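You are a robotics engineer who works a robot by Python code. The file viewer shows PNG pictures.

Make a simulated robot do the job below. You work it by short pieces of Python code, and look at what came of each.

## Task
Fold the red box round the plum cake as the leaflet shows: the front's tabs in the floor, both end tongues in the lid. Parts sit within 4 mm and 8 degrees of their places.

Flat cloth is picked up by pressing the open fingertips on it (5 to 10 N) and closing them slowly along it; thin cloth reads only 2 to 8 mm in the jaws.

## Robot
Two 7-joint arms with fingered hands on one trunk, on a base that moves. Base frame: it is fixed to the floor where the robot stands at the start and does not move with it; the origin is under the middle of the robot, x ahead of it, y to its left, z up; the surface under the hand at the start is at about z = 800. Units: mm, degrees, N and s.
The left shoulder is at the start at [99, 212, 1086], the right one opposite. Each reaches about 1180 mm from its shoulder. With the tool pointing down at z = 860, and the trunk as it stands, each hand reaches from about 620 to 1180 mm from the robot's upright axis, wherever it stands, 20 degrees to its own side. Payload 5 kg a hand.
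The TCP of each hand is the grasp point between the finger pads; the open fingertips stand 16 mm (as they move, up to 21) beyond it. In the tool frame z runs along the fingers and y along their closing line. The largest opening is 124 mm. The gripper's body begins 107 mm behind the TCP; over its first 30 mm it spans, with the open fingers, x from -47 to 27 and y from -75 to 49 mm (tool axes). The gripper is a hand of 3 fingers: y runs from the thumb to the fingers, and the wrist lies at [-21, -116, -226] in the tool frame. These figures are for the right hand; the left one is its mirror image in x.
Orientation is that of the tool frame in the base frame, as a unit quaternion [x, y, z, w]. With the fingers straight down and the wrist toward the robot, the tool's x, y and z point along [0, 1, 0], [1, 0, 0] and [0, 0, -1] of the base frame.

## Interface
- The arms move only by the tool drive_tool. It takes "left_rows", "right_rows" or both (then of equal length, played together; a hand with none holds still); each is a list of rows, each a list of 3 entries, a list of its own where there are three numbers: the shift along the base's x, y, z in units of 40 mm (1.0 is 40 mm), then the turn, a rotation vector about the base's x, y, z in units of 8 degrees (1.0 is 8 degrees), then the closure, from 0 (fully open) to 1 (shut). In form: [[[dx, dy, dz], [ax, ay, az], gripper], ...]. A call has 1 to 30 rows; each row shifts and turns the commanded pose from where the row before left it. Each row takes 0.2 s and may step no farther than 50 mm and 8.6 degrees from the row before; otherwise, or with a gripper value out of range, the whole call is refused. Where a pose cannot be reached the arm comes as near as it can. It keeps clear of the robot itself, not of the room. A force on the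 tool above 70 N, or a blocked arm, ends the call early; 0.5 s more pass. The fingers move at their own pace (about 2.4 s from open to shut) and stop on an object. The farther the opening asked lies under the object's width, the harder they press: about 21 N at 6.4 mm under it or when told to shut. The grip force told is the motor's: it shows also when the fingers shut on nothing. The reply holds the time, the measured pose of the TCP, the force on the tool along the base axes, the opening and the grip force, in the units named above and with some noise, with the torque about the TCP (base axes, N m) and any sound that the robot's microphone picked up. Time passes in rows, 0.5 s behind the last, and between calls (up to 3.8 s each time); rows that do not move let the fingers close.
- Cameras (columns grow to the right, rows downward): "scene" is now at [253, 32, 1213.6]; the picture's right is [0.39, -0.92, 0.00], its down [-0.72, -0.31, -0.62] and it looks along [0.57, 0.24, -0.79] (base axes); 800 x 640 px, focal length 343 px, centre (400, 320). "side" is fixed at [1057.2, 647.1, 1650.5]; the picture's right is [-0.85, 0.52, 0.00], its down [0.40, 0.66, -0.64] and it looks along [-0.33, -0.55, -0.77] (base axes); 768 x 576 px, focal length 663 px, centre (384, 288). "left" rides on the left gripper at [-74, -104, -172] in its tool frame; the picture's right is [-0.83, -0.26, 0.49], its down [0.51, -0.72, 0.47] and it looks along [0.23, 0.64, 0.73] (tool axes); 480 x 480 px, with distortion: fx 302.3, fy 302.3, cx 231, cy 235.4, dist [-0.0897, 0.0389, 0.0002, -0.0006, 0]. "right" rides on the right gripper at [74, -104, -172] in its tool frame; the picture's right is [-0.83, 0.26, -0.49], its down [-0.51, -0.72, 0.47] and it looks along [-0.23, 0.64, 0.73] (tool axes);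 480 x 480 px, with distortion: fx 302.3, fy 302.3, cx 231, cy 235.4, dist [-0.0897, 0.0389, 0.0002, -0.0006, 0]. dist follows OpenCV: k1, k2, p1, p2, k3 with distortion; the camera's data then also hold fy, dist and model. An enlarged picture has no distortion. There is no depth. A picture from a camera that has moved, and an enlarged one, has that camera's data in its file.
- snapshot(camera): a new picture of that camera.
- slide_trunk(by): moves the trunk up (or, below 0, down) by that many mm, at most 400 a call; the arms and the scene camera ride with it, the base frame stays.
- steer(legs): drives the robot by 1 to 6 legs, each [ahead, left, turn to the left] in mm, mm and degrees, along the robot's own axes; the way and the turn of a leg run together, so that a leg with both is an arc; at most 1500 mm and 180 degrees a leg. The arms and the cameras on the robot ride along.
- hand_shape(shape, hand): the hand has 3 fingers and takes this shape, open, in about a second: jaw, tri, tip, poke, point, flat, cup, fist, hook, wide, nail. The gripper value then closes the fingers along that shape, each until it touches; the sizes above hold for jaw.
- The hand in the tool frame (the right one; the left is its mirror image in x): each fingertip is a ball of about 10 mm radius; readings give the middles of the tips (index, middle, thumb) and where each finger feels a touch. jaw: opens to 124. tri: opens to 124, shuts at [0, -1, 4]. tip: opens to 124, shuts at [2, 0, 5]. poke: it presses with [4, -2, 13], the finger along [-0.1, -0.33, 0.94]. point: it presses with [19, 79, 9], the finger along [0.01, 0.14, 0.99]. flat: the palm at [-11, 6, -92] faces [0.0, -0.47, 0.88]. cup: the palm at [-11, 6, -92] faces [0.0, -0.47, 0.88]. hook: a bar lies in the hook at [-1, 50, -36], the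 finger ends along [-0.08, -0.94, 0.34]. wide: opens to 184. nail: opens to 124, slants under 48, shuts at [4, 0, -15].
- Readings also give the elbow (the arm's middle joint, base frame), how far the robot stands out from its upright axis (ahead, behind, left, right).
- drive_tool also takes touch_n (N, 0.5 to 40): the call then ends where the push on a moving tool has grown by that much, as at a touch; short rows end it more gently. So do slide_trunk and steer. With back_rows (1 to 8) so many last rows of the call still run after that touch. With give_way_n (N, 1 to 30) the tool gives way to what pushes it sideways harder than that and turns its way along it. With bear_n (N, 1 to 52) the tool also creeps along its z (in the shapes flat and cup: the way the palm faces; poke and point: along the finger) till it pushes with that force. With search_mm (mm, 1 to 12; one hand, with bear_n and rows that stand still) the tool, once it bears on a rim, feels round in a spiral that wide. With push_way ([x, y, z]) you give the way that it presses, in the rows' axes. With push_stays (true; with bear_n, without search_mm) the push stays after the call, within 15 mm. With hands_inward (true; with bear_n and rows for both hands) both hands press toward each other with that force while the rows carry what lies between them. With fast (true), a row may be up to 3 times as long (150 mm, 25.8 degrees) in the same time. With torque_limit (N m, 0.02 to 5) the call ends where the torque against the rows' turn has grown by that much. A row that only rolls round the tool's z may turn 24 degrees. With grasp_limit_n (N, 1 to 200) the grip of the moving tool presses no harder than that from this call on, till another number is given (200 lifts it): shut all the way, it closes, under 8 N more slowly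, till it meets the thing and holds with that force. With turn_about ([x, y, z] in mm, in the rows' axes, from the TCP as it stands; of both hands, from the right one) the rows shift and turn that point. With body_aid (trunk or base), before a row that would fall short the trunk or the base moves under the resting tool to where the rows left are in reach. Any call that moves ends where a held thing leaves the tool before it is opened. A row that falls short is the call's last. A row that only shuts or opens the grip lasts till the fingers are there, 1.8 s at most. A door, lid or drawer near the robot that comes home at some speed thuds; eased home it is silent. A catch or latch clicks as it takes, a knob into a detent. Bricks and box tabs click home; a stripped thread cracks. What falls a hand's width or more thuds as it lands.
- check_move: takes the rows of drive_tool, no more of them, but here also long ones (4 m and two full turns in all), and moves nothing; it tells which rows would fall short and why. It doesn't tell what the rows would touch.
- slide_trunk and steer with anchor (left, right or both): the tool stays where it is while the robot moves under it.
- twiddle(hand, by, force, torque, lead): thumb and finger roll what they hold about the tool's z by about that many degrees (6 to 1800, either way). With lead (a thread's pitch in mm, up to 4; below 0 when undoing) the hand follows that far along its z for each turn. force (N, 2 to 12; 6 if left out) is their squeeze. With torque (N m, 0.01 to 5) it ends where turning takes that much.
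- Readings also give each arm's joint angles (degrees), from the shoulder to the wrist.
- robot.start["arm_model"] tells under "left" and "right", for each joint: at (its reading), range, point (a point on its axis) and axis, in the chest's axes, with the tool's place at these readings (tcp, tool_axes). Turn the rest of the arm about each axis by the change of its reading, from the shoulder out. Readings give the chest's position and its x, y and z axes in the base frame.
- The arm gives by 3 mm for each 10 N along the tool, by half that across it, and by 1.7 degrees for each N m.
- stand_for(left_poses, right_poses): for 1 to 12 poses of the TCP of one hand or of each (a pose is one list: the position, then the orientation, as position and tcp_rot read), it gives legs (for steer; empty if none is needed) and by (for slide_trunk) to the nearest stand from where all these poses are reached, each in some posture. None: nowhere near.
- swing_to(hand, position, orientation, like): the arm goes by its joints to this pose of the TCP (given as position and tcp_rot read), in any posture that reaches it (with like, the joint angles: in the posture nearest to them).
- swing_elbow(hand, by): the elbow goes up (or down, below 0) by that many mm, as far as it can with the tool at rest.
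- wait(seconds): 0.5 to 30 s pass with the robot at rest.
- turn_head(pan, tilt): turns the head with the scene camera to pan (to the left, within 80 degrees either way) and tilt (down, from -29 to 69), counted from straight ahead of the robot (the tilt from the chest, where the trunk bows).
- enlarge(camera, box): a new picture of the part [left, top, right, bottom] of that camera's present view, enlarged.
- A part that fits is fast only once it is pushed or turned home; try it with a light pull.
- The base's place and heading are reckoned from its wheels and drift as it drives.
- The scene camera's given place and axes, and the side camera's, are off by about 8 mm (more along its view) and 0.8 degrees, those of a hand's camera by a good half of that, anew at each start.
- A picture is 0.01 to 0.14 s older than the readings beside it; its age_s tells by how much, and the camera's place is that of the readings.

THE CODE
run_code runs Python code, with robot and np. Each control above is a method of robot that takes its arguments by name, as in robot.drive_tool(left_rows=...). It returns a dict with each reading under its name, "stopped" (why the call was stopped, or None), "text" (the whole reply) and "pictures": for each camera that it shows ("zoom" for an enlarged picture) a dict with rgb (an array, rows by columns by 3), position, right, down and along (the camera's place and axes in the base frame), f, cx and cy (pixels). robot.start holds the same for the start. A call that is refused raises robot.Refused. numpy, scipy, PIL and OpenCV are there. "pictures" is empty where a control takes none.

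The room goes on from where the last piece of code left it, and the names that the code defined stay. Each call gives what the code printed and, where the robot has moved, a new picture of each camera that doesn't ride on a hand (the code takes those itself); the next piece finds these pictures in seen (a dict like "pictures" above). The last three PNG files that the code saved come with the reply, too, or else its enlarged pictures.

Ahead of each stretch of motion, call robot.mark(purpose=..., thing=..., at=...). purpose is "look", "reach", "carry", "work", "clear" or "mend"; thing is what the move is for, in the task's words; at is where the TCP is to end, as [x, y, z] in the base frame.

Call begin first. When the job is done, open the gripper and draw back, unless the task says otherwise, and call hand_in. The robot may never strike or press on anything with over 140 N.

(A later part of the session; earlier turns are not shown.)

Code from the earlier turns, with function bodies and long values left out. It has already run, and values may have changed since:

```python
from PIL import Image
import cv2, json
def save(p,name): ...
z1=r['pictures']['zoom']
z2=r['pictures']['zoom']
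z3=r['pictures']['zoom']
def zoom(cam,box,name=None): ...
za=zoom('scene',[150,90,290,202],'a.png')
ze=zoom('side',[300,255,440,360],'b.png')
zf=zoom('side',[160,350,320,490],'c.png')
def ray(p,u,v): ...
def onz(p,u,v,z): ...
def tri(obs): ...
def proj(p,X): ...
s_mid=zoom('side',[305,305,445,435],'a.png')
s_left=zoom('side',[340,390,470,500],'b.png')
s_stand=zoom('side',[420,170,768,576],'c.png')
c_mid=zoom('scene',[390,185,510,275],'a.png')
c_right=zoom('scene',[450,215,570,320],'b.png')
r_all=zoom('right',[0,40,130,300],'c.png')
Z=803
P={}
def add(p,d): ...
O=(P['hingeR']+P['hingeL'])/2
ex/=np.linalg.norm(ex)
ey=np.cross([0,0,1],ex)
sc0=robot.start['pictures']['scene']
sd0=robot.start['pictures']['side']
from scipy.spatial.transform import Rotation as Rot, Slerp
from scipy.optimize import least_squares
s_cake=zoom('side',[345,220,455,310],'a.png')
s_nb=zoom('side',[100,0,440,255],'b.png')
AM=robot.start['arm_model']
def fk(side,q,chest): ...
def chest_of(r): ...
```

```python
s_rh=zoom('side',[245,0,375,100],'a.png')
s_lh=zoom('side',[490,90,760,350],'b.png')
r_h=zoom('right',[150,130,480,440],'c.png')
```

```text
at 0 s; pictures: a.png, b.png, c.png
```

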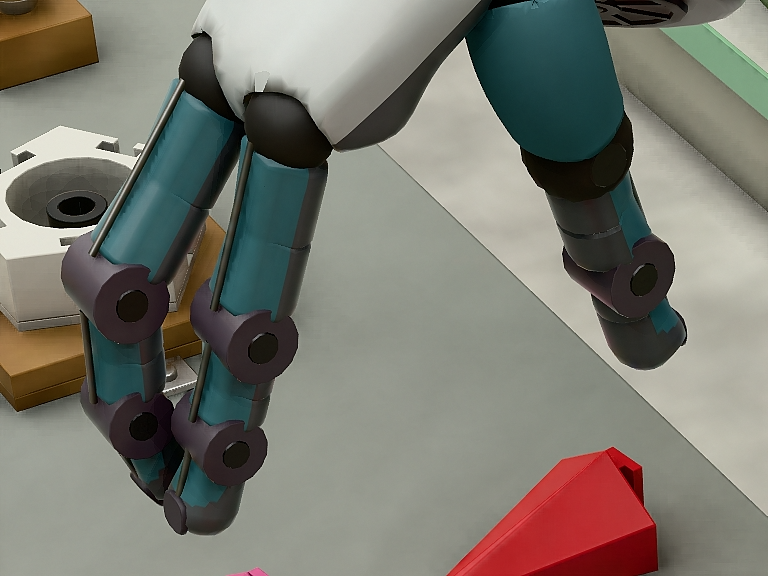

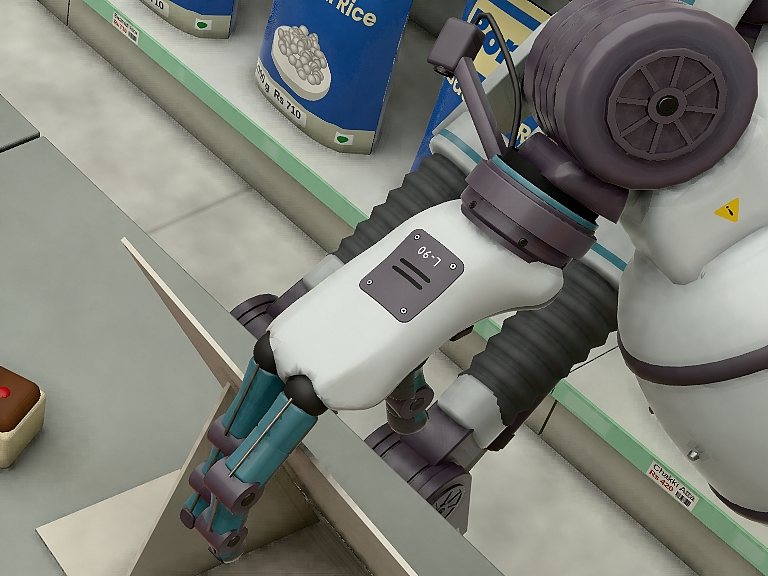

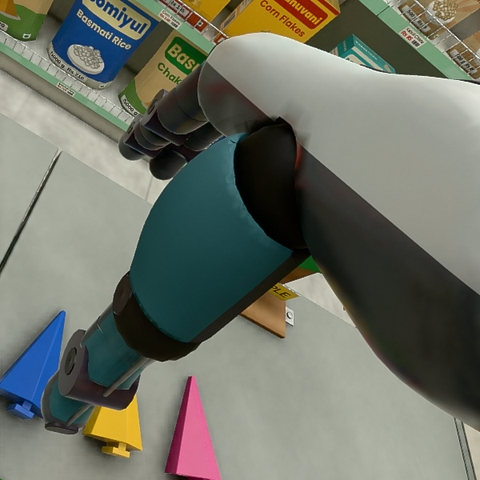

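```python
def Rz(a): return Rot.from_euler('z',a,degrees=True).as_matrix()
def Rax(ax,a): ax=np.array(ax,float); return Rot.from_rotvec(ax/np.linalg.norm(ax)*np.radians(a)).as_matrix()
RD=np.array([[0,1,0],[1,0,0],[0,0,-1.]]).T
def Rzy(z,y):
    z=np.array(z,float);z/=np.linalg.norm(z);y=np.array(y,float);y-=z*(y@z);y/=np.linalg.norm(y);return np.c_[np.cross(y,z),y,z]
def ik(side,p,R,chest,q0,w=0.02,elbow_z=None):
    rg=np.array(AM[side]['range']); q0=np.clip(np.array(q0,float),rg[:,0]+1.1,rg[:,1]-1.1)
    def f(q):
        pp,RR,pts,_=fk(side,q,chest)
        e=[pp-p,Rot.from_matrix(RR@R.T).as_rotvec()*200,w*(q-q0)]
        if elbow_z is not None: e.append([0.05*(pts[3][2]-elbow_z)])
        return np.concatenate(e)
    s=least_squares(f,q0,bounds=(rg[:,0]+1,rg[:,1]-1),max_nfev=60)
    return s.x,np.linalg.norm(s.fun[:6])
# stand as point cloud
def quad(a,b,c,d,n=30):
    s,t=np.meshgrid(np.linspace(0,1,n),np.linspace(0,1,n));s=s.ravel()[:,None];t=t.ravel()[:,None]
    a,b,c,d=map(np.array,(a,b,c,d));return (1-s)*(1-t)*a+s*(1-t)*b+s*t*c+(1-s)*t*d
STAND=np.vstack([quad((476,179,800),(508,594,800),(658,581,1074),(622,163,1070),45),quad((476,179,804),(508,594,804),(693,576,804),(661,159,804),20),
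 quad((483,262,800),(667,245,800),(610,250,1030),(610,250,1030),15),quad((501,505,800),(686,490,800),(628,495,1030),(628,495,1030),15)])
LANT=quad((830,-380,800),(830,-700,800),(830,-700,1200),(830,-380,1200),15); LANT=np.vstack([LANT,LANT+[-60,0,0]])
PYR=quad((450,-262,835),(705,-262,835),(705,-480,835),(450,-480,835),15)
def segd(Pc,a,b):
    d=b-a;t=np.clip((Pc-a)@d/(d@d+1e-9),0,1);return np.linalg.norm(Pc-a-t[:,None]*d,axis=1).min()
def hand_caps(side,p,R,op=30):
    m=1 if side=='right' else -1
    T=lambda x,y,z:p+R@np.array([m*x,y,z])
    return {'wrist':(T(-21,-116,-226),T(-21,-110,-218),66),'flange':(T(-21,-83,-182),T(-21,-65,-158),42),'palm':(T(-10,-50,-135),T(-6,20,-85),38),
      'cam':(T(74,-104,-172),T(74,-106,-175),24),'camarm':(T(74,-104,-172),T(10,-85,-175),12),
      'thumb1':(T(0,-50,-100),T(0,-40-op/4,-50),20),'thumb2':(T(0,-40-op/4,-50),T(0,-op/2-10,-8),11),
      'fing1':(T(-5,30,-75),T(-5,35+op/4,-35),22)}
def clear(side,q,chest,op=30):
    p,R,pts,_=fk(side,q,chest); caps=hand_caps(side,p,R,op)
    caps['upper']=(pts[1],pts[3],70);caps['fore']=(pts[3],pts[5],62)
    out={}
    for nm,Pc in (('stand',STAND),('lant',LANT),('pyr',PYR)):
        out[nm]=min((round(segd(Pc,a,b)-r),k) for k,(a,b,r) in caps.items())
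    out['table']=min((round(min(a[2],b[2])-r-800),k) for k,(a,b,r) in caps.items() if 330<max(a[0],b[0]) and min(a[0],b[0])<970 and k not in('thumb2','upper'))
    return out,pts[3]
ch0=chest_of(robot.start); qL0=robot.start['left_joint angles'];qR0=robot.start['right_joint angles']
W=np.array([0,0,1.]);U=ex.copy();V=ey.copy();O0=np.array([O[0],O[1],800.])
B=lambda u,v,w:O0+u*U+v*V+w*W
for sh in [(0,0,0),(0,0,150),(0,0,280),(80,-120,0),(80,-120,150),(80,-120,280),(80,-300,150)]:
    ch=(ch0[0]+sh,ch0[1])
    for tilt in [0,20,35]:
        R=Rz(-8.4)@Rax([0,1,0],tilt)@RD
        for ez in [None,1500]:
            q,e=ik('left',B(-45,130,18),R,ch,qL0,elbow_z=ez)
            c,el=clear('left',q,ch); print(sh,tilt,ez,round(e,1),q.round(),c['stand'],el)
```

```text
(0, 0, 0) 0 None 0.0 [ 79.  45. -29. 106.  46. -85.  25.] (-59, 'fore') [359.5 538.8 851.4]
(0, 0, 0) 0 1500 0.5 [ 163.   48. -146.  106.   71.  -32.   60.] (-51, 'fore') [ 386.   553.9 1261.1]
(0, 0, 0) 20 None 0.0 [  90.   39.  -35.   92.   53. -102.   21.] (-61, 'fore') [424.5 498.1 881.2]
(0, 0, 0) 20 1500 0.4 [ 160.   39. -146.   92.  109.  -44.   30.] (9, 'fore') [ 434.6  495.7 1278. ]
(0, 0, 0) 35 None 0.0 [  96.   34.  -38.   79.   56. -113.   18.] (-60, 'fore') [466.1 460.6 903.9]
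(0, 0, 0) 35 1500 0.5 [ 156.   32. -146.   80.  126.  -59.   17.] (33, 'fore') [ 475.8  447.3 1266.6]
(0, 0, 150) 0 None 0.0 [ 69.  44. -32. 101.  39. -71.  24.] (-60, 'fore') [315.6 530.9 951.2]
(0, 0, 150) 0 1500 0.3 [ 147.   45. -146.  101.   47.  -27.   80.] (-37, 'fore') [ 437.8  536.6 1334.6]
(0, 0, 150) 20 None 0.0 [ 80.  38. -37.  88.  48. -89.  19.] (-58, 'fore') [386.6 492.4 974.5]
(0, 0, 150) 20 1500 0.3 [ 147.   37. -146.   88.  100.  -35.   36.] (32, 'fore') [ 478.8  483.  1346.5]
(0, 0, 150) 35 None 0.0 [  87.   33.  -40.   75.   51. -101.   15.] (-58, 'fore') [435.8 453.  994.7]
(0, 0, 150) 35 1500 0.4 [ 143.   30. -146.   76.  122.  -49.   18.] (64, 'fore') [ 512.9  434.7 1330.9]
(0, 0, 280) 0 None 0.0 [ 63.  41. -35.  92.  34. -58.  23.] (-58, 'fore') [ 293.7  508.3 1043.4]
(0, 0, 280) 0 1500 0.2 [ 134.   40. -146.   92.   26.  -23.  101.] (-27, 'fore') [ 478.5  504.3 1385.4]
(0, 0, 280) 20 None 0.0 [ 74.  36. -39.  80.  44. -77.  16.] (-59, 'fore') [ 366.7  471.2 1064.6]
(0, 0, 280) 20 1500 0.2 [ 134.   33. -146.   80.   96.  -27.   39.] (46, 'fore') [ 511.3  455.3 1391.9]
(0, 0, 280) 35 None 0.0 [ 81.  30. -42.  66.  47. -89.  11.] (-57, 'fore') [ 421.3  427.9 1084.6]
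(0, 0, 280) 35 1500 0.4 [ 131.   26. -146.   66.  123.  -43.   16.] (82, 'fore') [ 537.   406.9 1369.9]
(80, -120, 0) 0 None 0.0 [ 63.  59. -14. 112.  56. -79.  19.] (-59, 'fore') [325.1 496.8 875. ]
(80, -120, 0) 0 1500 1.0 [ 168.   70. -146.  112.   72.  -39.   41.] (-59, 'fore') [ 334.8  534.1 1186.7]
(80, -120, 0) 20 None 0.0 [  79.   53.  -25.  101.   61. -100.   16.] (-58, 'fore') [406.1 464.5 887.6]
(80, -120, 0) 20 1500 0.6 [ 165.   58. -146.  101.   99.  -51.   25.] (-6, 'fore') [ 408.4  485.4 1236. ]
(80, -120, 0) 35 None 0.0 [  87.   48.  -31.   90.   62. -113.   14.] (-60, 'fore') [458.5 433.1 898.3]
(80, -120, 0) 35 1500 0.4 [ 161.   49. -146.   90.  114.  -62.   16.] (24, 'fore') [ 465.4  440.  1249.8]
(80, -120, 150) 0 None 0.0 [ 53.  57. -19. 108.  49. -64.  19.] (-58, 'fore') [288.8 487.8 989. ]
(80, -120, 150) 0 1500 0.4 [ 150.   65. -146.  108.   50.  -27.   60.] (-45, 'fore') [ 390.  518. 1298.]
(80, -120, 150) 20 None 0.0 [ 68.  52. -28.  97.  55. -86.  14.] (-58, 'fore') [369.2 457.4 991.1]
(80, -120, 150) 20 1500 0.3 [ 150.   55. -146.   97.   91.  -38.   31.] (25, 'fore') [ 456.9  471.9 1327.2]
(80, -120, 150) 35 None 0.0 [  77.   47.  -34.   86.   56. -100.   11.] (-59, 'fore') [426.6 425.3 996.5]
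(80, -120, 150) 35 1500 0.3 [ 147.   47. -146.   86.  110.  -50.   17.] (63, 'fore') [ 509.5  426.3 1330. ]
(80, -120, 280) 0 None 0.0 [ 49.  53. -25.  99.  43. -52.  17.] (-58, 'fore') [ 278.7  464.8 1081.7]
(80, -120, 280) 0 1500 0.2 [ 135.   58. -146.   99.   21.  -20.   91.] (-30, 'fore') [ 453.2  485.  1377.5]
(80, -120, 280) 20 None 0.0 [ 63.  48. -32.  89.  50. -74.  12.] (-59, 'fore') [ 355.2  435.6 1082.1]
(80, -120, 280) 20 1500 0.2 [ 136.   49. -146.   89.   86.  -27.   35.] (46, 'fore') [ 505.9  441.6 1392.8]
(80, -120, 280) 35 None 0.0 [ 72.  43. -36.  78.  52. -89.   8.] (-56, 'fore') [ 414.8  401.8 1086.4]
(80, -120, 280) 35 1500 0.3 [ 134.   42. -146.   78.  112.  -41.   15.] (89, 'fore') [ 549.1  396.1 1384.8]
(80, -300, 150) 0 None 0.0 [ 46.  58.  -2.  92.  62. -62.  -6.] (-61, 'fore') [258.2 317.4 992.8]
(80, -300, 150) 0 1500 0.4 [ 151.   75. -146.   92.   91.  -22.    7.] (-54, 'fore') [ 320.3  368.9 1270.4]
(80, -300, 150) 20 None 0.0 [ 66.  58. -20.  82.  62. -81.  -5.] (-59, 'fore') [ 340.9  309.8 1023.1]
(80, -300, 150) 20 1500 0.3 [ 149.   64. -146.   82.  108.  -40.   -1.] (12, 'fore') [ 402.3  331.7 1298.1]
(80, -300, 150) 35 None 0.0 [ 78.  53. -29.  70.  58. -95.  -8.] (-57, 'fore') [ 406.1  281.1 1031.3]
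(80, -300, 150) 35 1500 0.3 [ 144.   54. -146.   71.  118.  -55.   -6.] (47, 'fore') [ 468.   289.3 1298.9]
at 0 s; pictures: none, as the robot has not moved
```

```python
def pose(r,s): return np.array(r[s+'_position'],float),Rot.from_quat(r[s+'_tcp_rot']).as_matrix()
def tips(r,s):
    p,R=pose(r,s); return np.array([p+R@np.array(t) for t in r[s+'_fingertips']])
tR=tips(robot.start,'right');tL=tips(robot.start,'left')
print([proj(s_rh,t) for t in tR],[proj(s_lh,t) for t in tL],proj(za,tL[2]),[proj(r_h,t) for t in tR],[proj(h0_left,t) for t in tL])
def draw(p,pts=(),segs=(),balls=(),name='o.png',scale=1,col=(0,255,255)):
    im=p['rgb'].astype(np.uint8).copy()
    if scale!=1: im=cv2.resize(im,None,fx=scale,fy=scale,interpolation=cv2.INTER_CUBIC)
    f=lambda X:tuple(int(round(c)) for c in ((proj(p,X)+0.5)*scale-0.5)*16)
    for X in pts: cv2.circle(im,f(X),40,col,-1,cv2.LINE_AA,4)
    for a,b in segs: cv2.line(im,f(a),f(b),col,1,cv2.LINE_AA,4)
    for X,r in balls: cv2.circle(im,f(X),int(16*scale*r*p['f']/((X-p['position'])@p['along'])),col,1,cv2.LINE_AA,4)
    if name: Image.fromarray(im).save(name)
    return im
draw(s_rh,balls=[(t,10) for t in tR],name='a.png');draw(za,balls=[(tL[2],10)],name='b.png');draw(r_h,balls=[(t,10) for t in tR],name='c.png',scale=1.5)
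```

```text
[array([190.4, 495.9]), array([151.2, 457.5]), array([630.8, 325.5])] [array([195. , 510.1]), array([223.9, 541.6]), array([400.8, 414. ])] [640.2 497.7] [array([139.3, 148.5]), array([170.3, 169.9]), array([ 77. , 409.3])] [array([217.4, 222. ]), array([195.3, 237.8]), array([263.6, 406.7])]
at 0 s; pictures: a.png, b.png, c.png
```

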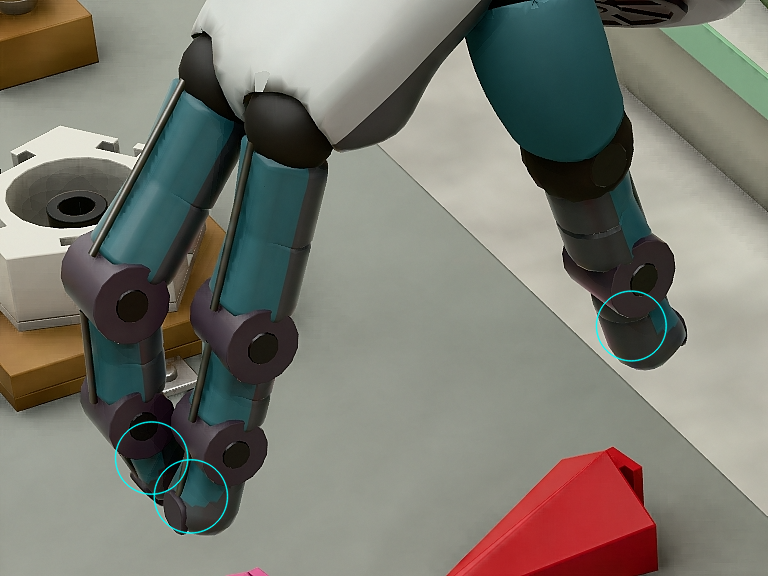

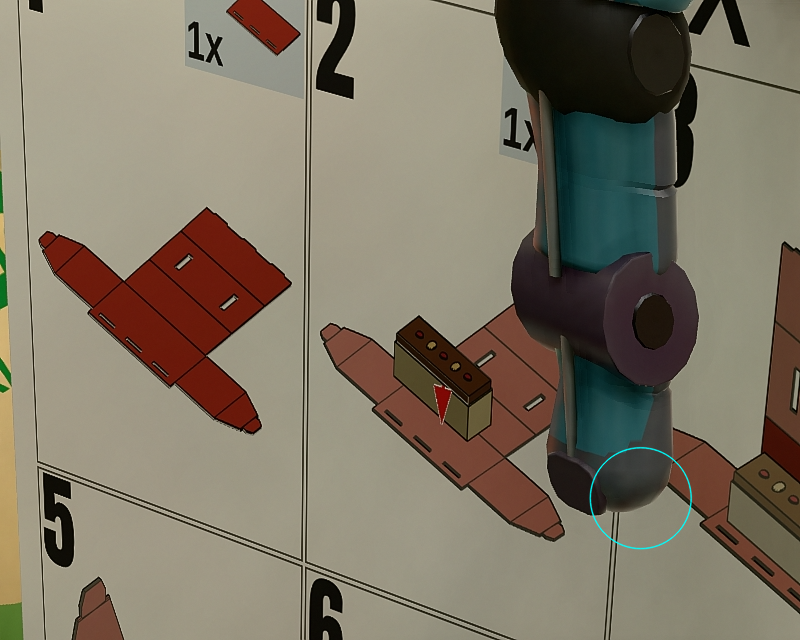

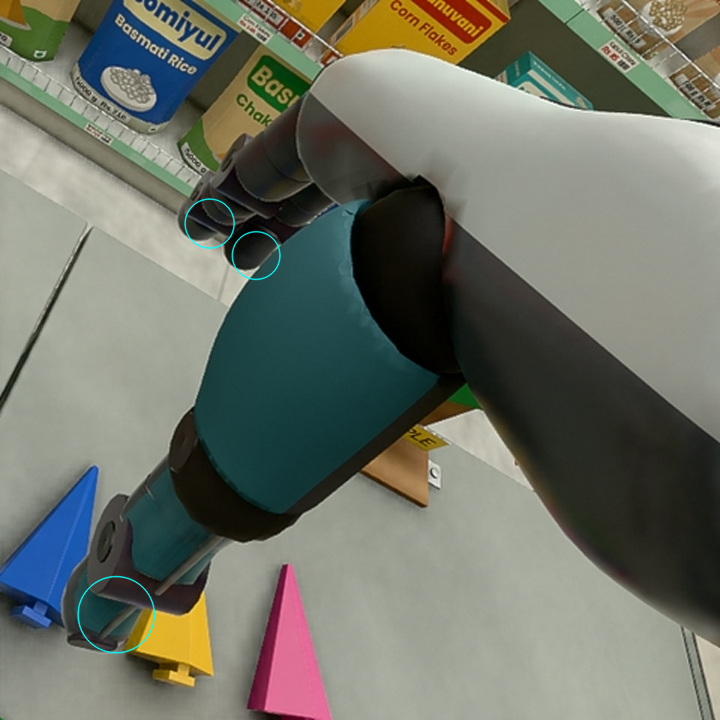

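```python
CAMS=['side','scene','right','left']
CORR={c:np.zeros(6) for c in CAMS}
def cor(p,cam,c=None):
    c=CORR[cam] if c is None else c
    A=np.c_[p['right'],p['down'],p['along']]
    Uu,_,Vt=np.linalg.svd(A);A=Uu@Vt
    A2=A@Rot.from_rotvec(np.radians(c[3:])).as_matrix()
    q=dict(p);q['position']=np.array(p['position'])+A@c[:3];q['right'],q['down'],q['along']=A2.T;return q
OBS=[]  # cam,pic,(u,v),point(id or xyz),sigma px
ZP={}
def ob(cam,p,uv,X,s): OBS.append((cam,{k:v for k,v in p.items() if k!='rgb'},np.array(uv,float),X,s))
ob('side',s_rh,(642,334),tR[2],4);ob('side',s_rh,(205,500),tR[0],4);ob('side',s_rh,(164,468),tR[1],7)
ob('side',s_lh,(229,541),tL[1],3);ob('side',s_lh,(408,413),tL[2],4)
ob('scene',za,(616,459),tL[2],5)
ob('right',r_h,(136,143),tR[0],2.5);ob('right',r_h,(166,163),tR[1],2.5);ob('right',r_h,(68,404),tR[2],4)
def sh(id,z,*a):
    if z is not None: ZP[id]=z
    for cam,p,uv in a: ob(cam,p,uv,id,1.5)
sh('nR',803,('side',s_mid,(413,46)),('scene',c_mid,(570,510)))
sh('nL',803,('side',s_mid,(600,399)),('scene',c_mid,(50,305)))
sh('hR',803,('side',s_mid,(147,138)),('scene',c_mid,(714,301)),('right',r_all,(69,219)))
sh('hL',803,('side',s_mid,(310,504)),('scene',c_mid,(232,132)))
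sh('fR',None,('side',zf,(122,148)),('scene',z3,(568,111)),('right',r_all,(247,124)))
sh('fL',None,('side',zf,(220,525)),('scene',z3,(356,53)),('right',r_all,(125,27)))
sh('s1a',803,('side',s_mid,(386,87)),('scene',c_mid,(550,456)))
sh('s3d',803,('side',s_mid,(538,382)),('scene',c_mid,(120,290)))
sh('eRf',803,('side',ze,(36,255)),('scene',c_right,(561,160)),('right',r_all,(145,277)))
sh('flRf',803,('side',ze,(60,148)),('scene',c_right,(665,246)),('right',r_all,(165,319)))
sh('tRf2',803,('side',ze,(80,101)),('scene',c_right,(706,286)),('right',r_all,(171,339)))
sh('tRn2',803,('side',ze,(153,79)),('scene',c_right,(679,337)),('right',r_all,(148,357)))
sh('ch1',None,('side',s_cake,(257,162)),('scene',c_right,(548,366)),('right',r_all,(6,387)))
sh('ch2',None,('side',s_cake,(391,231)),('scene',c_right,(374,365)))
sh('ch3',None,('side',s_cake,(529,301)),('scene',c_right,(201,365)))
sh('stR',None,('side',s_stand,(355,40)),('scene',z1,(664,148)))
sh('stL',None,('side',s_stand,(688,426)),('scene',z1,(124,28)))
sh('blue',None,('side',s_nb,(424,403)),('right',r_h,(64,311)))
sh('pink',None,('side',s_nb,(340,295)),('right',r_h,(191,376)))
sh('tabcorner',800,('side',s_nb,(247,552)),('right',r_all,(397,342)))
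def bundle(show=True):
    ids=sorted({o[3] for o in OBS if isinstance(o[3],str)})
    X0=[tri([(cor(o[1],o[0]),*o[2]) for o in OBS if isinstance(o[3],str) and o[3]==i])[0] for i in ids]
    def f(x,det=False):
        C={c:x[6*i:6*i+6] for i,c in enumerate(CAMS)};Xs=dict(zip(ids,x[25:].reshape(-1,3)));e=[]
        for cam,p,uv,X,s in OBS:
            d=(proj(cor(p,cam,C[cam]),Xs[X] if isinstance(X,str) else X)-uv);e.append(d/s)
            if det and np.abs(d/s).max()>1.5: print(cam,X,d)
        for c in CAMS:
            k=1 if c in('side','scene') else .6
            e.append(C[c]/(k*np.array([4.5,4.5,7,.5,.5,.5])))
        for i,z in ZP.items(): e.append([(Xs[i][2]-z-x[24])/0.3])
        e.append([x[24]/1.5])
        return np.concatenate(e)
    s=least_squares(f,np.r_[np.concatenate([CORR[c] for c in CAMS]),0,np.ravel(X0)],loss='soft_l1',f_scale=2)
    for i,c in enumerate(CAMS): CORR[c]=s.x[6*i:6*i+6]
    if show: f(s.x,True);print({c:np.round(CORR[c],2).tolist() for c in CAMS},'dz',s.x[24],'cost',s.cost)
    return dict(zip(ids,s.x[25:].reshape(-1,3)))
XS=bundle()
for k,v in XS.items(): print(k,v)
```

```text
side tabcorner [ 0. -3.]
right tabcorner [-0.8 -2.7]
{'side': [-0.09, 0.07, -1.87, 0.04, -0.22, 0.14], 'scene': [-0.08, 0.93, 9.5, -0.12, 0.3, -0.49], 'right': [1.62, 2.17, -1.86, -0.12, 0.22, -0.02], 'left': [-0.0, -0.0, 0.0, -0.0, 0.0, 0.0]} dz -0.023476709398555617 cost 16.173735726806264
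blue [ 708.  -291.1  805.7]
ch1 [669.8  -7.7 850.8]
ch2 [653.1  31.1 850.8]
ch3 [636.2  69.5 850.7]
eRf [815.3  -1.5 803. ]
fL [1076.6  194.7  802.2]
fR [1054.    41.6  804.1]
flRf [789.4 -35.6 802.8]
hL [850.2 229.4 802.8]
hR [827.3  73.7 803. ]
nL [748.9 246.1 803. ]
nR [725.2  87.8 803. ]
pink [ 707.5 -464.7  806.5]
s1a [743.4  98.5 803.1]
s3d [763.  230.3 803.1]
stL [ 659.   578.8 1065.2]
stR [ 622.7  160.7 1064.9]
tRf2 [775.8 -48.8 803.1]
tRn2 [752.  -44.8 803. ]
tabcorner [ 900.9 -213.4  799.9]
at 0 s; pictures: none, as the robot has not moved
```

```python
O0=(XS['hL']+XS['hR'])/2;O0[2]=800
U=(XS['fR']+XS['fL'])/2-(XS['nR']+XS['nL'])/2;U[2]=0;U/=np.linalg.norm(U);V=np.cross(W,U)
HD=np.degrees(np.arctan2(U[1],U[0]));print(O0,HD,np.round(np.degrees(np.arctan2(*(XS['nL']-XS['nR'])[1::-1]))-90,2))
toB=lambda X:np.array([(X-O0)@U,(X-O0)@V,(X-O0)@W])
for k in ['nR','nL','hR','hL','s1a','s3d','fR','fL','eRf','flRf','tRf2','tRn2']: print(k,toB(XS[k]))
ck=XS['ch2'].copy();ck[2]=800
cv_=XS['ch3']-XS['ch1'];cv_[2]=0;cv_/=np.linalg.norm(cv_);cu=np.cross(cv_,W);CH=np.degrees(np.arctan2(cu[1],cu[0]));print('cake',ck,CH)
def boxsegs(c,u,v,a,b,z0,z1):
    C=lambda i,j,z:c+i*a*u+j*b*v+z*W
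    cs=[(-1,-1),(1,-1),(1,1),(-1,1)];S=[]
    for k in range(4):
        S+=[(C(*cs[k],z0),C(*cs[k-1],z0)),(C(*cs[k],z1),C(*cs[k-1],z1)),(C(*cs[k],z0),C(*cs[k],z1))]
    return S
S=boxsegs(ck,cu,cv_,26,64,0,38)+boxsegs(ck,cu,cv_,24,62,38,49)
draw(cor(s_cake,'side'),segs=S,name='a.png');draw(cor(c_right,'scene'),segs=S,name='b.png')
```

```text
[838.8 151.5 800. ] -8.4548475931256 -8.51
nR [-102.9  -79.7    3. ]
nL [-102.8   80.4    3. ]
hR [  0.1 -78.7   3. ]
hL [-0.1 78.7  2.8]
s1a [-86.5 -66.5   3.1]
s3d [-86.5  66.8   3.1]
fR [229.  -77.    4.1]
fL [228.9  77.7   2.2]
eRf [  -0.7 -154.8    3. ]
flRf [ -21.3 -192.3    2.8]
tRf2 [ -32.8 -207.4    3.1]
tRn2 [ -57. -207.    3.]
cake [653.1  31.1 800. ] 23.51469112849548
at 0 s; pictures: a.png, b.png
```

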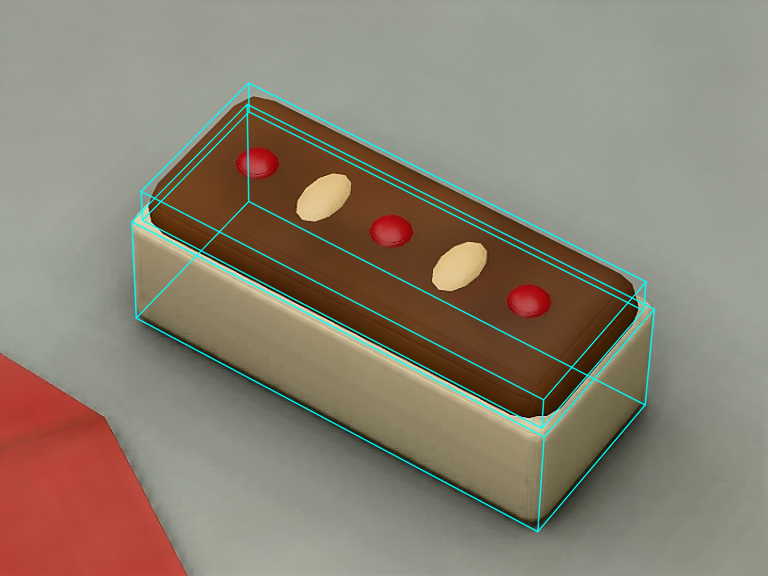

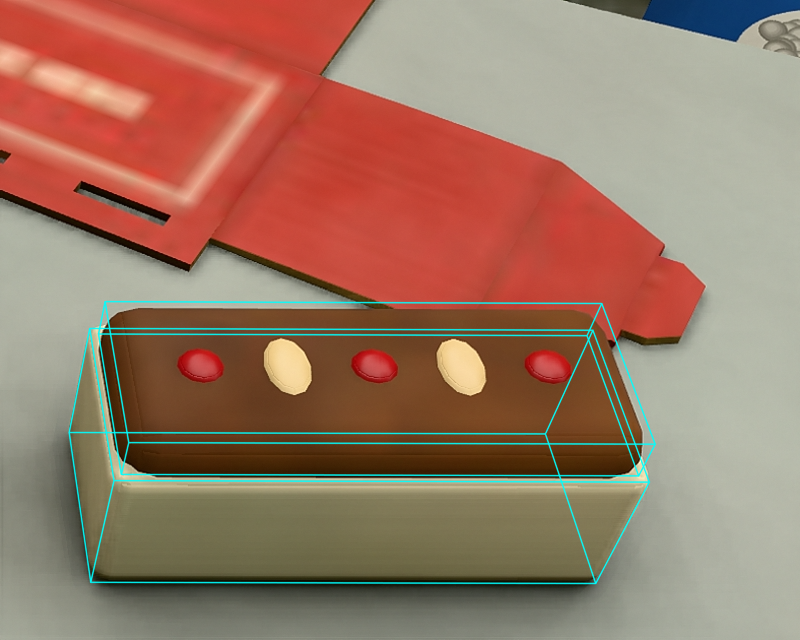

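```python
def projN(p,X):
    d=X-np.array(p['position']);z=d@p['along'];return p['cx']+p['f']*(d@p['right'])/z,p['cy']+p.get('fy',p['f'])*(d@p['down'])/z
def rect(p,o,a,b,ra,rb,res=4,grid=10,name=None):
    # columns along a, rows along b
    aa=np.arange(ra[0],ra[1],1/res);bb=np.arange(rb[0],rb[1],1/res)
    A,Bb=np.meshgrid(aa,bb);X=o+A[...,None]*a+Bb[...,None]*b
    u,v=projN(p,X);im=cv2.remap(p['rgb'].astype(np.uint8),u.astype(np.float32),v.astype(np.float32),cv2.INTER_CUBIC)
    if grid:
        for g in np.arange(np.ceil(ra[0]/grid)*grid,ra[1],grid):
            x=int((g-ra[0])*res);cv2.line(im,(x,0),(x,8),(255,255,255),1)
            if g%(2*grid)==0: cv2.putText(im,str(int(g)),(x-10,20),0,0.35,(255,255,255))
        for g in np.arange(np.ceil(rb[0]/grid)*grid,rb[1],grid):
            y=int((g-rb[0])*res);cv2.line(im,(0,y),(8,y),(255,255,255),1)
            if g%(2*grid)==0: cv2.putText(im,str(int(g)),(10,y+4),0,0.35,(255,255,255))
    if name: Image.fromarray(im).save(name)
    return im
im=rect(cor(s_mid,'side'),O0+3*W,U,V,(-110,80),(-90,90),5,name='a.png')
g=rect(cor(s_mid,'side'),O0+3*W,U,V,(-110,20),(-50,50),4,grid=0)[...,1].mean(0);aa=np.arange(-110,20,.25)
for lo,hi in((-85,-72),(-55,-35),(-20,-5)):
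    m=(aa>lo)&(aa<hi);w_=np.clip(g[m]-(g[m].min()+g[m].max())/2,0,None);print((aa[m]*w_).sum()/w_.sum())
im=rect(cor(z2,'side'),O0+3*W,U,V,(-110,240),(-215,215),2.5,name='b.png')
```

```text
-77.74833448889156
-46.23264152987583
-13.656692178780602
at 0 s; pictures: a.png, b.png
```

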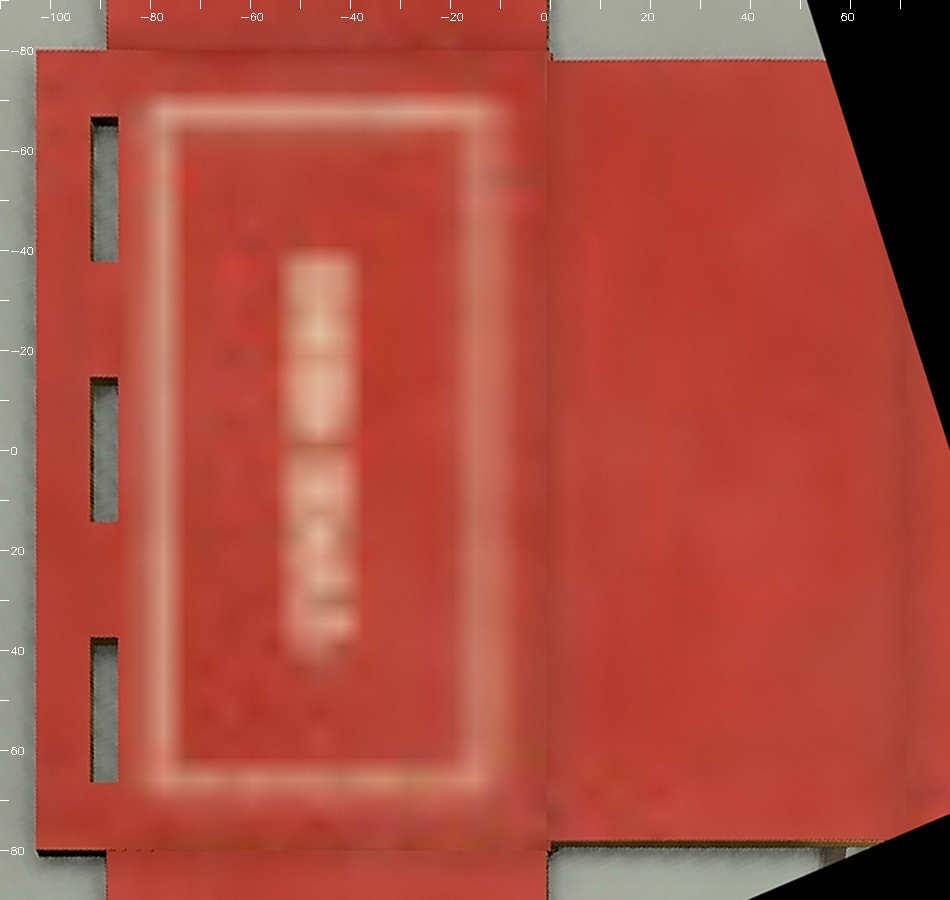

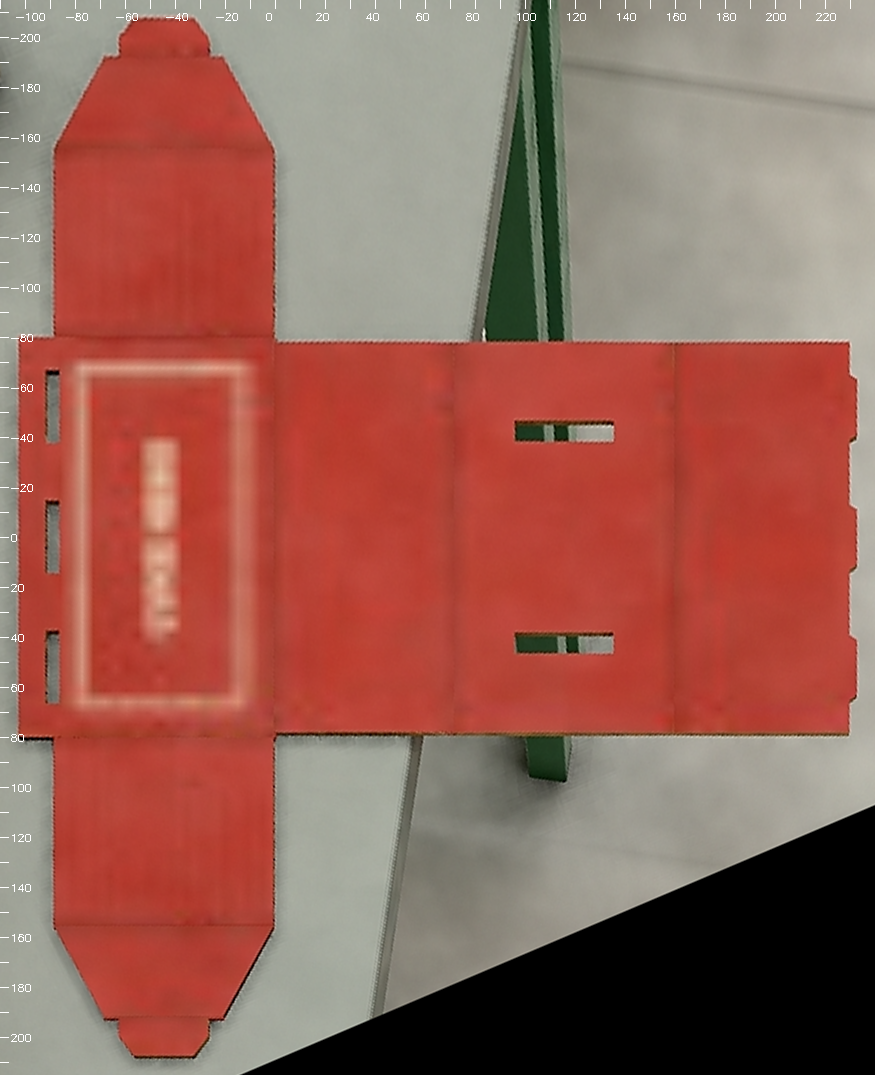

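```python
O0=O0-0.6*U   # origin on the back crease
LAST=robot.start
CMD={s:[*pose(robot.start,s),0.0] for s in('left','right')}
for s in CMD: CMD[s][1]=RD.copy()
def G(op): return float(np.clip(1-op/124,0,1))
from scipy.interpolate import CubicSpline,PchipInterpolator
from scipy.spatial.transform import RotationSpline
def path(side,wps,vmax=30,amax=7.5,n=None,ease=True,start=None):
    # smooth path through waypoints (pos,R,grip) -> list of poses, one a row
    wp=[tuple(start or CMD[side])]+[tuple(w) for w in wps]
    Ps=np.array([w[0] for w in wp]);Rs=Rot.from_matrix([w[1] for w in wp]);Gs=np.array([w[2] for w in wp])
    d=[max(np.linalg.norm(Ps[i+1]-Ps[i])/vmax,np.degrees((Rs[i+1]*Rs[i].inv()).magnitude())/amax,abs(Gs[i+1]-Gs[i])*8,1e-2) for i in range(len(wp)-1)]
    t=np.r_[0,np.cumsum(d)];fp=PchipInterpolator(t,Ps);fr=Slerp(t,Rs)
    N=n or max(1,int(np.ceil(t[-1]*(1.25 if ease else 1))))
    while True:
        s=np.linspace(0,1,N+1)
        if ease: s=0.5*s+0.5*(0.5-0.5*np.cos(np.pi*s))
        tt=np.clip(s*t[-1],0,t[-1]);PP=fp(tt);RR=fr(tt)
        if np.linalg.norm(np.diff(PP,axis=0),axis=1).max()<48 and np.degrees((RR[1:]*RR[:-1].inv()).magnitude()).max()<8.4: break
        N+=1
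    return [(PP[i],RR[i].as_matrix(),float(np.interp(tt[i],t,Gs))) for i in range(1,N+1)]
def rows_of(side,ps,start=None):
    p,R=(start or CMD[side])[:2];rows=[]
    for q,Q,g in ps:
        rows.append([((q-p)/40).tolist(),(np.degrees(Rot.from_matrix(Q@R.T).as_rotvec())/8).tolist(),float(np.clip(g,0,1))]);p,R=q,Q
    return rows
def brief(r,sides=('right',)):
    print('t',r.get('time'),'stopped:',r['stopped'])
    for s in sides:
        p,R=pose(r,s);print(s,p,'err',p-CMD[s][0],round(np.degrees(Rot.from_matrix(R@CMD[s][1].T).magnitude()),1),'F',r[s+'_contact_force'],'T',r[s+'_wrist_torque'],'op',r[s+'_opening'],'gf',r[s+'_gripper_force'],'q',r[s+'_joint angles'],'elb',r[s+'_elbow'])
    known=('time','left_position','left_tcp','left_contact_force:','left_wrist_torque:','left_opening','left_gripper','left_shape','left_fingertips','left_joint','left_elbow','trunk travel','robot x','stands out','chest','head pan')
    for l in r['text'].split('\n'):
        if not l.replace('right_','left_').startswith(known): print('  >',l)
def go(right=None,left=None,quiet=False,**kw):
    global LAST
    n=max(len(right or []),len(left or []));ps={}
    for s,x in(('right',right),('left',left)):
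        if x: ps[s]=list(x)+[x[-1]]*(n-len(x))
    k=int(np.ceil(n/30));c=int(np.ceil(n/k))
    for i in range(0,n,c):
        r=robot.drive_tool(**{s+'_rows':rows_of(s,x[i:i+c]) for s,x in ps.items()},**kw);LAST=r
        for s,x in ps.items():
            CMD[s]=list(x[i:i+c][-1])
        if not quiet or r['stopped']: brief(r,tuple(ps))
        if r['stopped'] or 'bear_n' in kw or 'give_way_n' in kw:
            for s in ps: CMD[s][:2]=pose(r,s)
            if r['stopped']: break
    return r
def sim(side,ps,q=None,ch=None,every=2,op=40,show=True):
    q=np.array(LAST[side+'_joint angles'] if q is None else q);ch=ch or chest_of(LAST)
    for i,(p,R,g) in enumerate(ps):
        q,e=ik(side,p,R,ch,q,w=0.01)
        if show and (i%every==0 or i==len(ps)-1):
            c,el=clear(side,q,ch,op);print(i,p.round(),'e',round(e,1),q.round(),el.round(),c)
    return q
TAU=24
Rg=Rz(CH)@Rax([1,0,0],TAU)@RD; Rp=Rz(HD)@Rax([1,0,0],TAU)@RD
pg=ck+24*W-Rg[:,2]*4; pp=B(-44.6,0,3+24)-Rp[:,2]*4
pre=pg-Rg[:,2]*65
a=path('right',[(pre+[0,-55,55],Rz(CH-4)@Rax([1,0,0],TAU-3)@RD,G(84)),(pre,Rg,G(78))])
b=path('right',[(pg,Rg,G(78))],start=a[-1],vmax=20)
c=path('right',[(pg+[6,0,25],Rg,1),((pg+pp)/2+[20,-25,45],Rz(5)@Rax([1,0,0],TAU)@RD,1),(pp+18*W,Rp,1)],start=b[-1])
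print(len(a),len(b),len(c));q=sim('right',a+b+c+[(pp,Rp,1)])
pl=CMD['left'][0]
l=path('left',[(pl+[2,0,50],RD,0),(pl+[-8,0,105],RD,0.1),(pl+[-170,20,125],RD,0.4)])
sim('left',l,op=124,every=1)
print(robot.check_move(right_rows=rows_of('right',a+b+c))['text']);print(robot.check_move(left_rows=rows_of('left',l))['text'])
```

```text
13 5 15
0 [ 656. -215. 1052.] e 0.0 [ 107.   51.  -39.  126. -114.  108. -125.] [ 407. -571. 1011.] {'stand': (330, 'cam'), 'lant': (145, 'palm'), 'pyr': (133, 'upper'), 'table': (149, 'fore')}
2 [ 659. -180. 1034.] e 0.0 [ 105.   49.  -39.  126. -113.  104. -124.] [ 415. -560.  993.] {'stand': (310, 'cam'), 'lant': (170, 'palm'), 'pyr': (110, 'upper'), 'table': (131, 'fore')}
4 [ 661. -137. 1007.] e 0.0 [ 101.   47.  -39.  126. -113.   99. -124.] [ 422. -545.  966.] {'stand': (283, 'cam'), 'lant': (195, 'fore'), 'pyr': (79, 'upper'), 'table': (104, 'fore')}
6 [664. -91. 975.] e 0.0 [  96.   44.  -39.  125. -114.   92. -126.] [ 424. -528.  932.] {'stand': (247, 'palm'), 'lant': (191, 'fore'), 'pyr': (42, 'upper'), 'table': (70, 'fore')}
8 [664. -48. 941.] e 0.0 [  92.   42.  -40.  124. -114.   85. -128.] [ 423. -512.  898.] {'stand': (217, 'palm'), 'lant': (189, 'fore'), 'pyr': (6, 'upper'), 'table': (36, 'fore')}
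10 [664. -16. 910.] e 0.0 [  89.   39.  -42.  123. -117.   82. -129.] [ 425. -493.  876.] {'stand': (196, 'palm'), 'lant': (193, 'fore'), 'pyr': (-20, 'upper'), 'table': (14, 'fore')}
12 [664.   5. 887.] e 0.0 [  88.   37.  -43.  122. -118.   80. -130.] [ 425. -481.  860.] {'stand': (175, 'fing1'), 'lant': (197, 'fore'), 'pyr': (-34, 'upper'), 'table': (-2, 'fore')}
14 [660.  14. 865.] e 0.0 [  86.   37.  -45.  123. -120.   79. -130.] [ 419. -478.  848.] {'stand': (155, 'fing1'), 'lant': (204, 'fore'), 'pyr': (-36, 'upper'), 'table': (-14, 'fore')}
16 [655.  26. 836.] e 0.0 [  84.   36.  -46.  123. -124.   77. -130.] [ 412. -473.  833.] {'stand': (130, 'fing1'), 'lant': (214, 'fore'), 'pyr': (-35, 'fore'), 'table': (-29, 'fore')}
18 [654.  30. 829.] e 0.0 [  83.   36.  -47.  123. -124.   77. -129.] [ 410. -471.  829.] {'stand': (124, 'fing1'), 'lant': (216, 'fore'), 'pyr': (-36, 'fore'), 'table': (-33, 'fore')}
20 [654.  30. 835.] e 0.0 [  84.   36.  -46.  123. -124.   77. -129.] [ 413. -470.  832.] {'stand': (126, 'fing1'), 'lant': (215, 'fore'), 'pyr': (-36, 'fore'), 'table': (-30, 'fore')}
22 [656.  30. 844.] e 0.0 [  84.   36.  -46.  122. -123.   78. -129.] [ 417. -469.  836.] {'stand': (131, 'fing1'), 'lant': (213, 'fore'), 'pyr': (-37, 'upper'), 'table': (-26, 'fore')}
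24 [662.  30. 855.] e 0.0 [  86.   35.  -46.  122. -124.   79. -127.] [ 424. -465.  840.] {'stand': (139, 'fing1'), 'lant': (211, 'fore'), 'pyr': (-43, 'upper'), 'table': (-22, 'fore')}
26 [720.  54. 871.] e 0.0 [  89.   29.  -47.  117. -133.   83. -118.] [ 458. -422.  847.] {'stand': (106, 'cam'), 'lant': (201, 'fore'), 'pyr': (-55, 'upper'), 'table': (-15, 'fore')}
28 [761.  87. 872.] e 0.0 [  92.   23.  -50.  111. -141.   86. -110.] [ 483. -375.  850.] {'stand': (65, 'cam'), 'lant': (199, 'fore'), 'pyr': (-54, 'upper'), 'table': (-12, 'fore')}
30 [783. 125. 862.] e 0.0 [  93.   18.  -52.  107. -147.   88. -105.] [ 498. -332.  849.] {'stand': (43, 'cam'), 'lant': (206, 'fore'), 'pyr': (-53, 'upper'), 'table': (-13, 'fore')}
32 [794. 157. 849.] e 0.0 [  93.   14.  -55.  103. -152.   89. -101.] [ 505. -299.  846.] {'stand': (44, 'wrist'), 'lant': (208, 'upper'), 'pyr': (-58, 'upper'), 'table': (-16, 'fore')}
33 [794. 157. 831.] e 0.0 [  92.   14.  -55.  103. -153.   87. -101.] [ 499. -301.  837.] {'stand': (48, 'wrist'), 'lant': (212, 'upper'), 'pyr': (-60, 'upper'), 'table': (-25, 'fore')}
0 [ 603.  320. 1023.] e 0.0 [  85.   58.  -13.  132.   66. -111.   45.] [320. 612. 941.] {'stand': (-6, 'fing1'), 'lant': (658, 'cam'), 'pyr': (571, 'upper'), 'table': (79, 'fore')}
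1 [ 603.  320. 1041.] e 0.0 [  88.   57.  -14.  131.   67. -113.   45.] [332. 608. 949.] {'stand': (6, 'fing1'), 'lant': (658, 'cam'), 'pyr': (571, 'upper'), 'table': (87, 'fore')}
2 [ 604.  320. 1063.] e 0.0 [  93.   57.  -16.  130.   69. -114.   45.] [341. 609. 968.] {'stand': (21, 'fing1'), 'lant': (659, 'cam'), 'pyr': (571, 'upper'), 'table': (106, 'fore')}
3 [ 600.  320. 1093.] e 0.0 [  99.   59.  -20.  128.   73. -114.   47.] [ 344.  615. 1000.] {'stand': (42, 'fing1'), 'lant': (662, 'cam'), 'pyr': (571, 'upper'), 'table': (138, 'fore')}
4 [ 593.  320. 1115.] e 0.0 [ 104.   60.  -23.  127.   76. -114.   48.] [ 343.  620. 1024.] {'stand': (60, 'fing1'), 'lant': (667, 'cam'), 'pyr': (571, 'upper'), 'table': (162, 'fore')}
5 [ 581.  321. 1121.] e 0.0 [ 105.   62.  -23.  128.   78. -114.   49.] [ 335.  626. 1032.] {'stand': (63, 'fing1'), 'lant': (674, 'cam'), 'pyr': (571, 'upper'), 'table': (170, 'fore')}
6 [ 562.  323. 1126.] e 0.0 [ 106.   64.  -22.  130.   81. -114.   50.] [ 322.  634. 1040.] {'stand': (68, 'fing1'), 'lant': (685, 'cam'), 'pyr': (571, 'upper'), 'table': (178, 'fore')}
7 [ 536.  326. 1130.] e 0.0 [ 106.   66.  -21.  132.   84. -114.   52.] [ 304.  644. 1047.] {'stand': (78, 'fing1'), 'lant': (700, 'cam'), 'pyr': (571, 'upper'), 'table': (185, 'fore')}
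8 [ 507.  330. 1133.] e 0.0 [ 105.   69.  -18.  135.   88. -114.   53.] [ 282.  654. 1053.] {'stand': (93, 'fing1'), 'lant': (717, 'cam'), 'pyr': (571, 'upper'), 'table': (191, 'fore')}
9 [ 479.  333. 1134.] e 0.0 [ 104.   72.  -15.  137.   92. -113.   54.] [ 257.  664. 1060.] {'stand': (112, 'fing1'), 'lant': (731, 'fing1'), 'pyr': (571, 'upper'), 'table': (198, 'fore')}
10 [ 453.  337. 1134.] e 0.0 [ 102.   76.  -11.  139.   96. -112.   55.] [ 228.  673. 1068.] {'stand': (132, 'fing1'), 'lant': (743, 'fing1'), 'pyr': (571, 'upper'), 'table': (206, 'fore')}
11 [ 432.  340. 1135.] e 0.0 [ 100.   79.   -7.  141.   99. -110.   55.] [ 199.  681. 1076.] {'stand': (148, 'fing1'), 'lant': (752, 'fing1'), 'pyr': (571, 'upper'), 'table': (348, 'fing1')}
Traceback (most recent call last):
  File "code15", line 68, in <module>
    print(robot.check_move(right_rows=rows_of('right',a+b+c))['text']);print(robot.check_move(left_rows=rows_of('left',l))['text'])
          ~~~~~~~~~~~~~~~~^^^^^^^^^^^^^^^^^^^^^^^^^^^^^^^^^^^
Refused: the rows must be a list of 1 to 30 entries
at 0 s; pictures: none, as the robot has not moved
```

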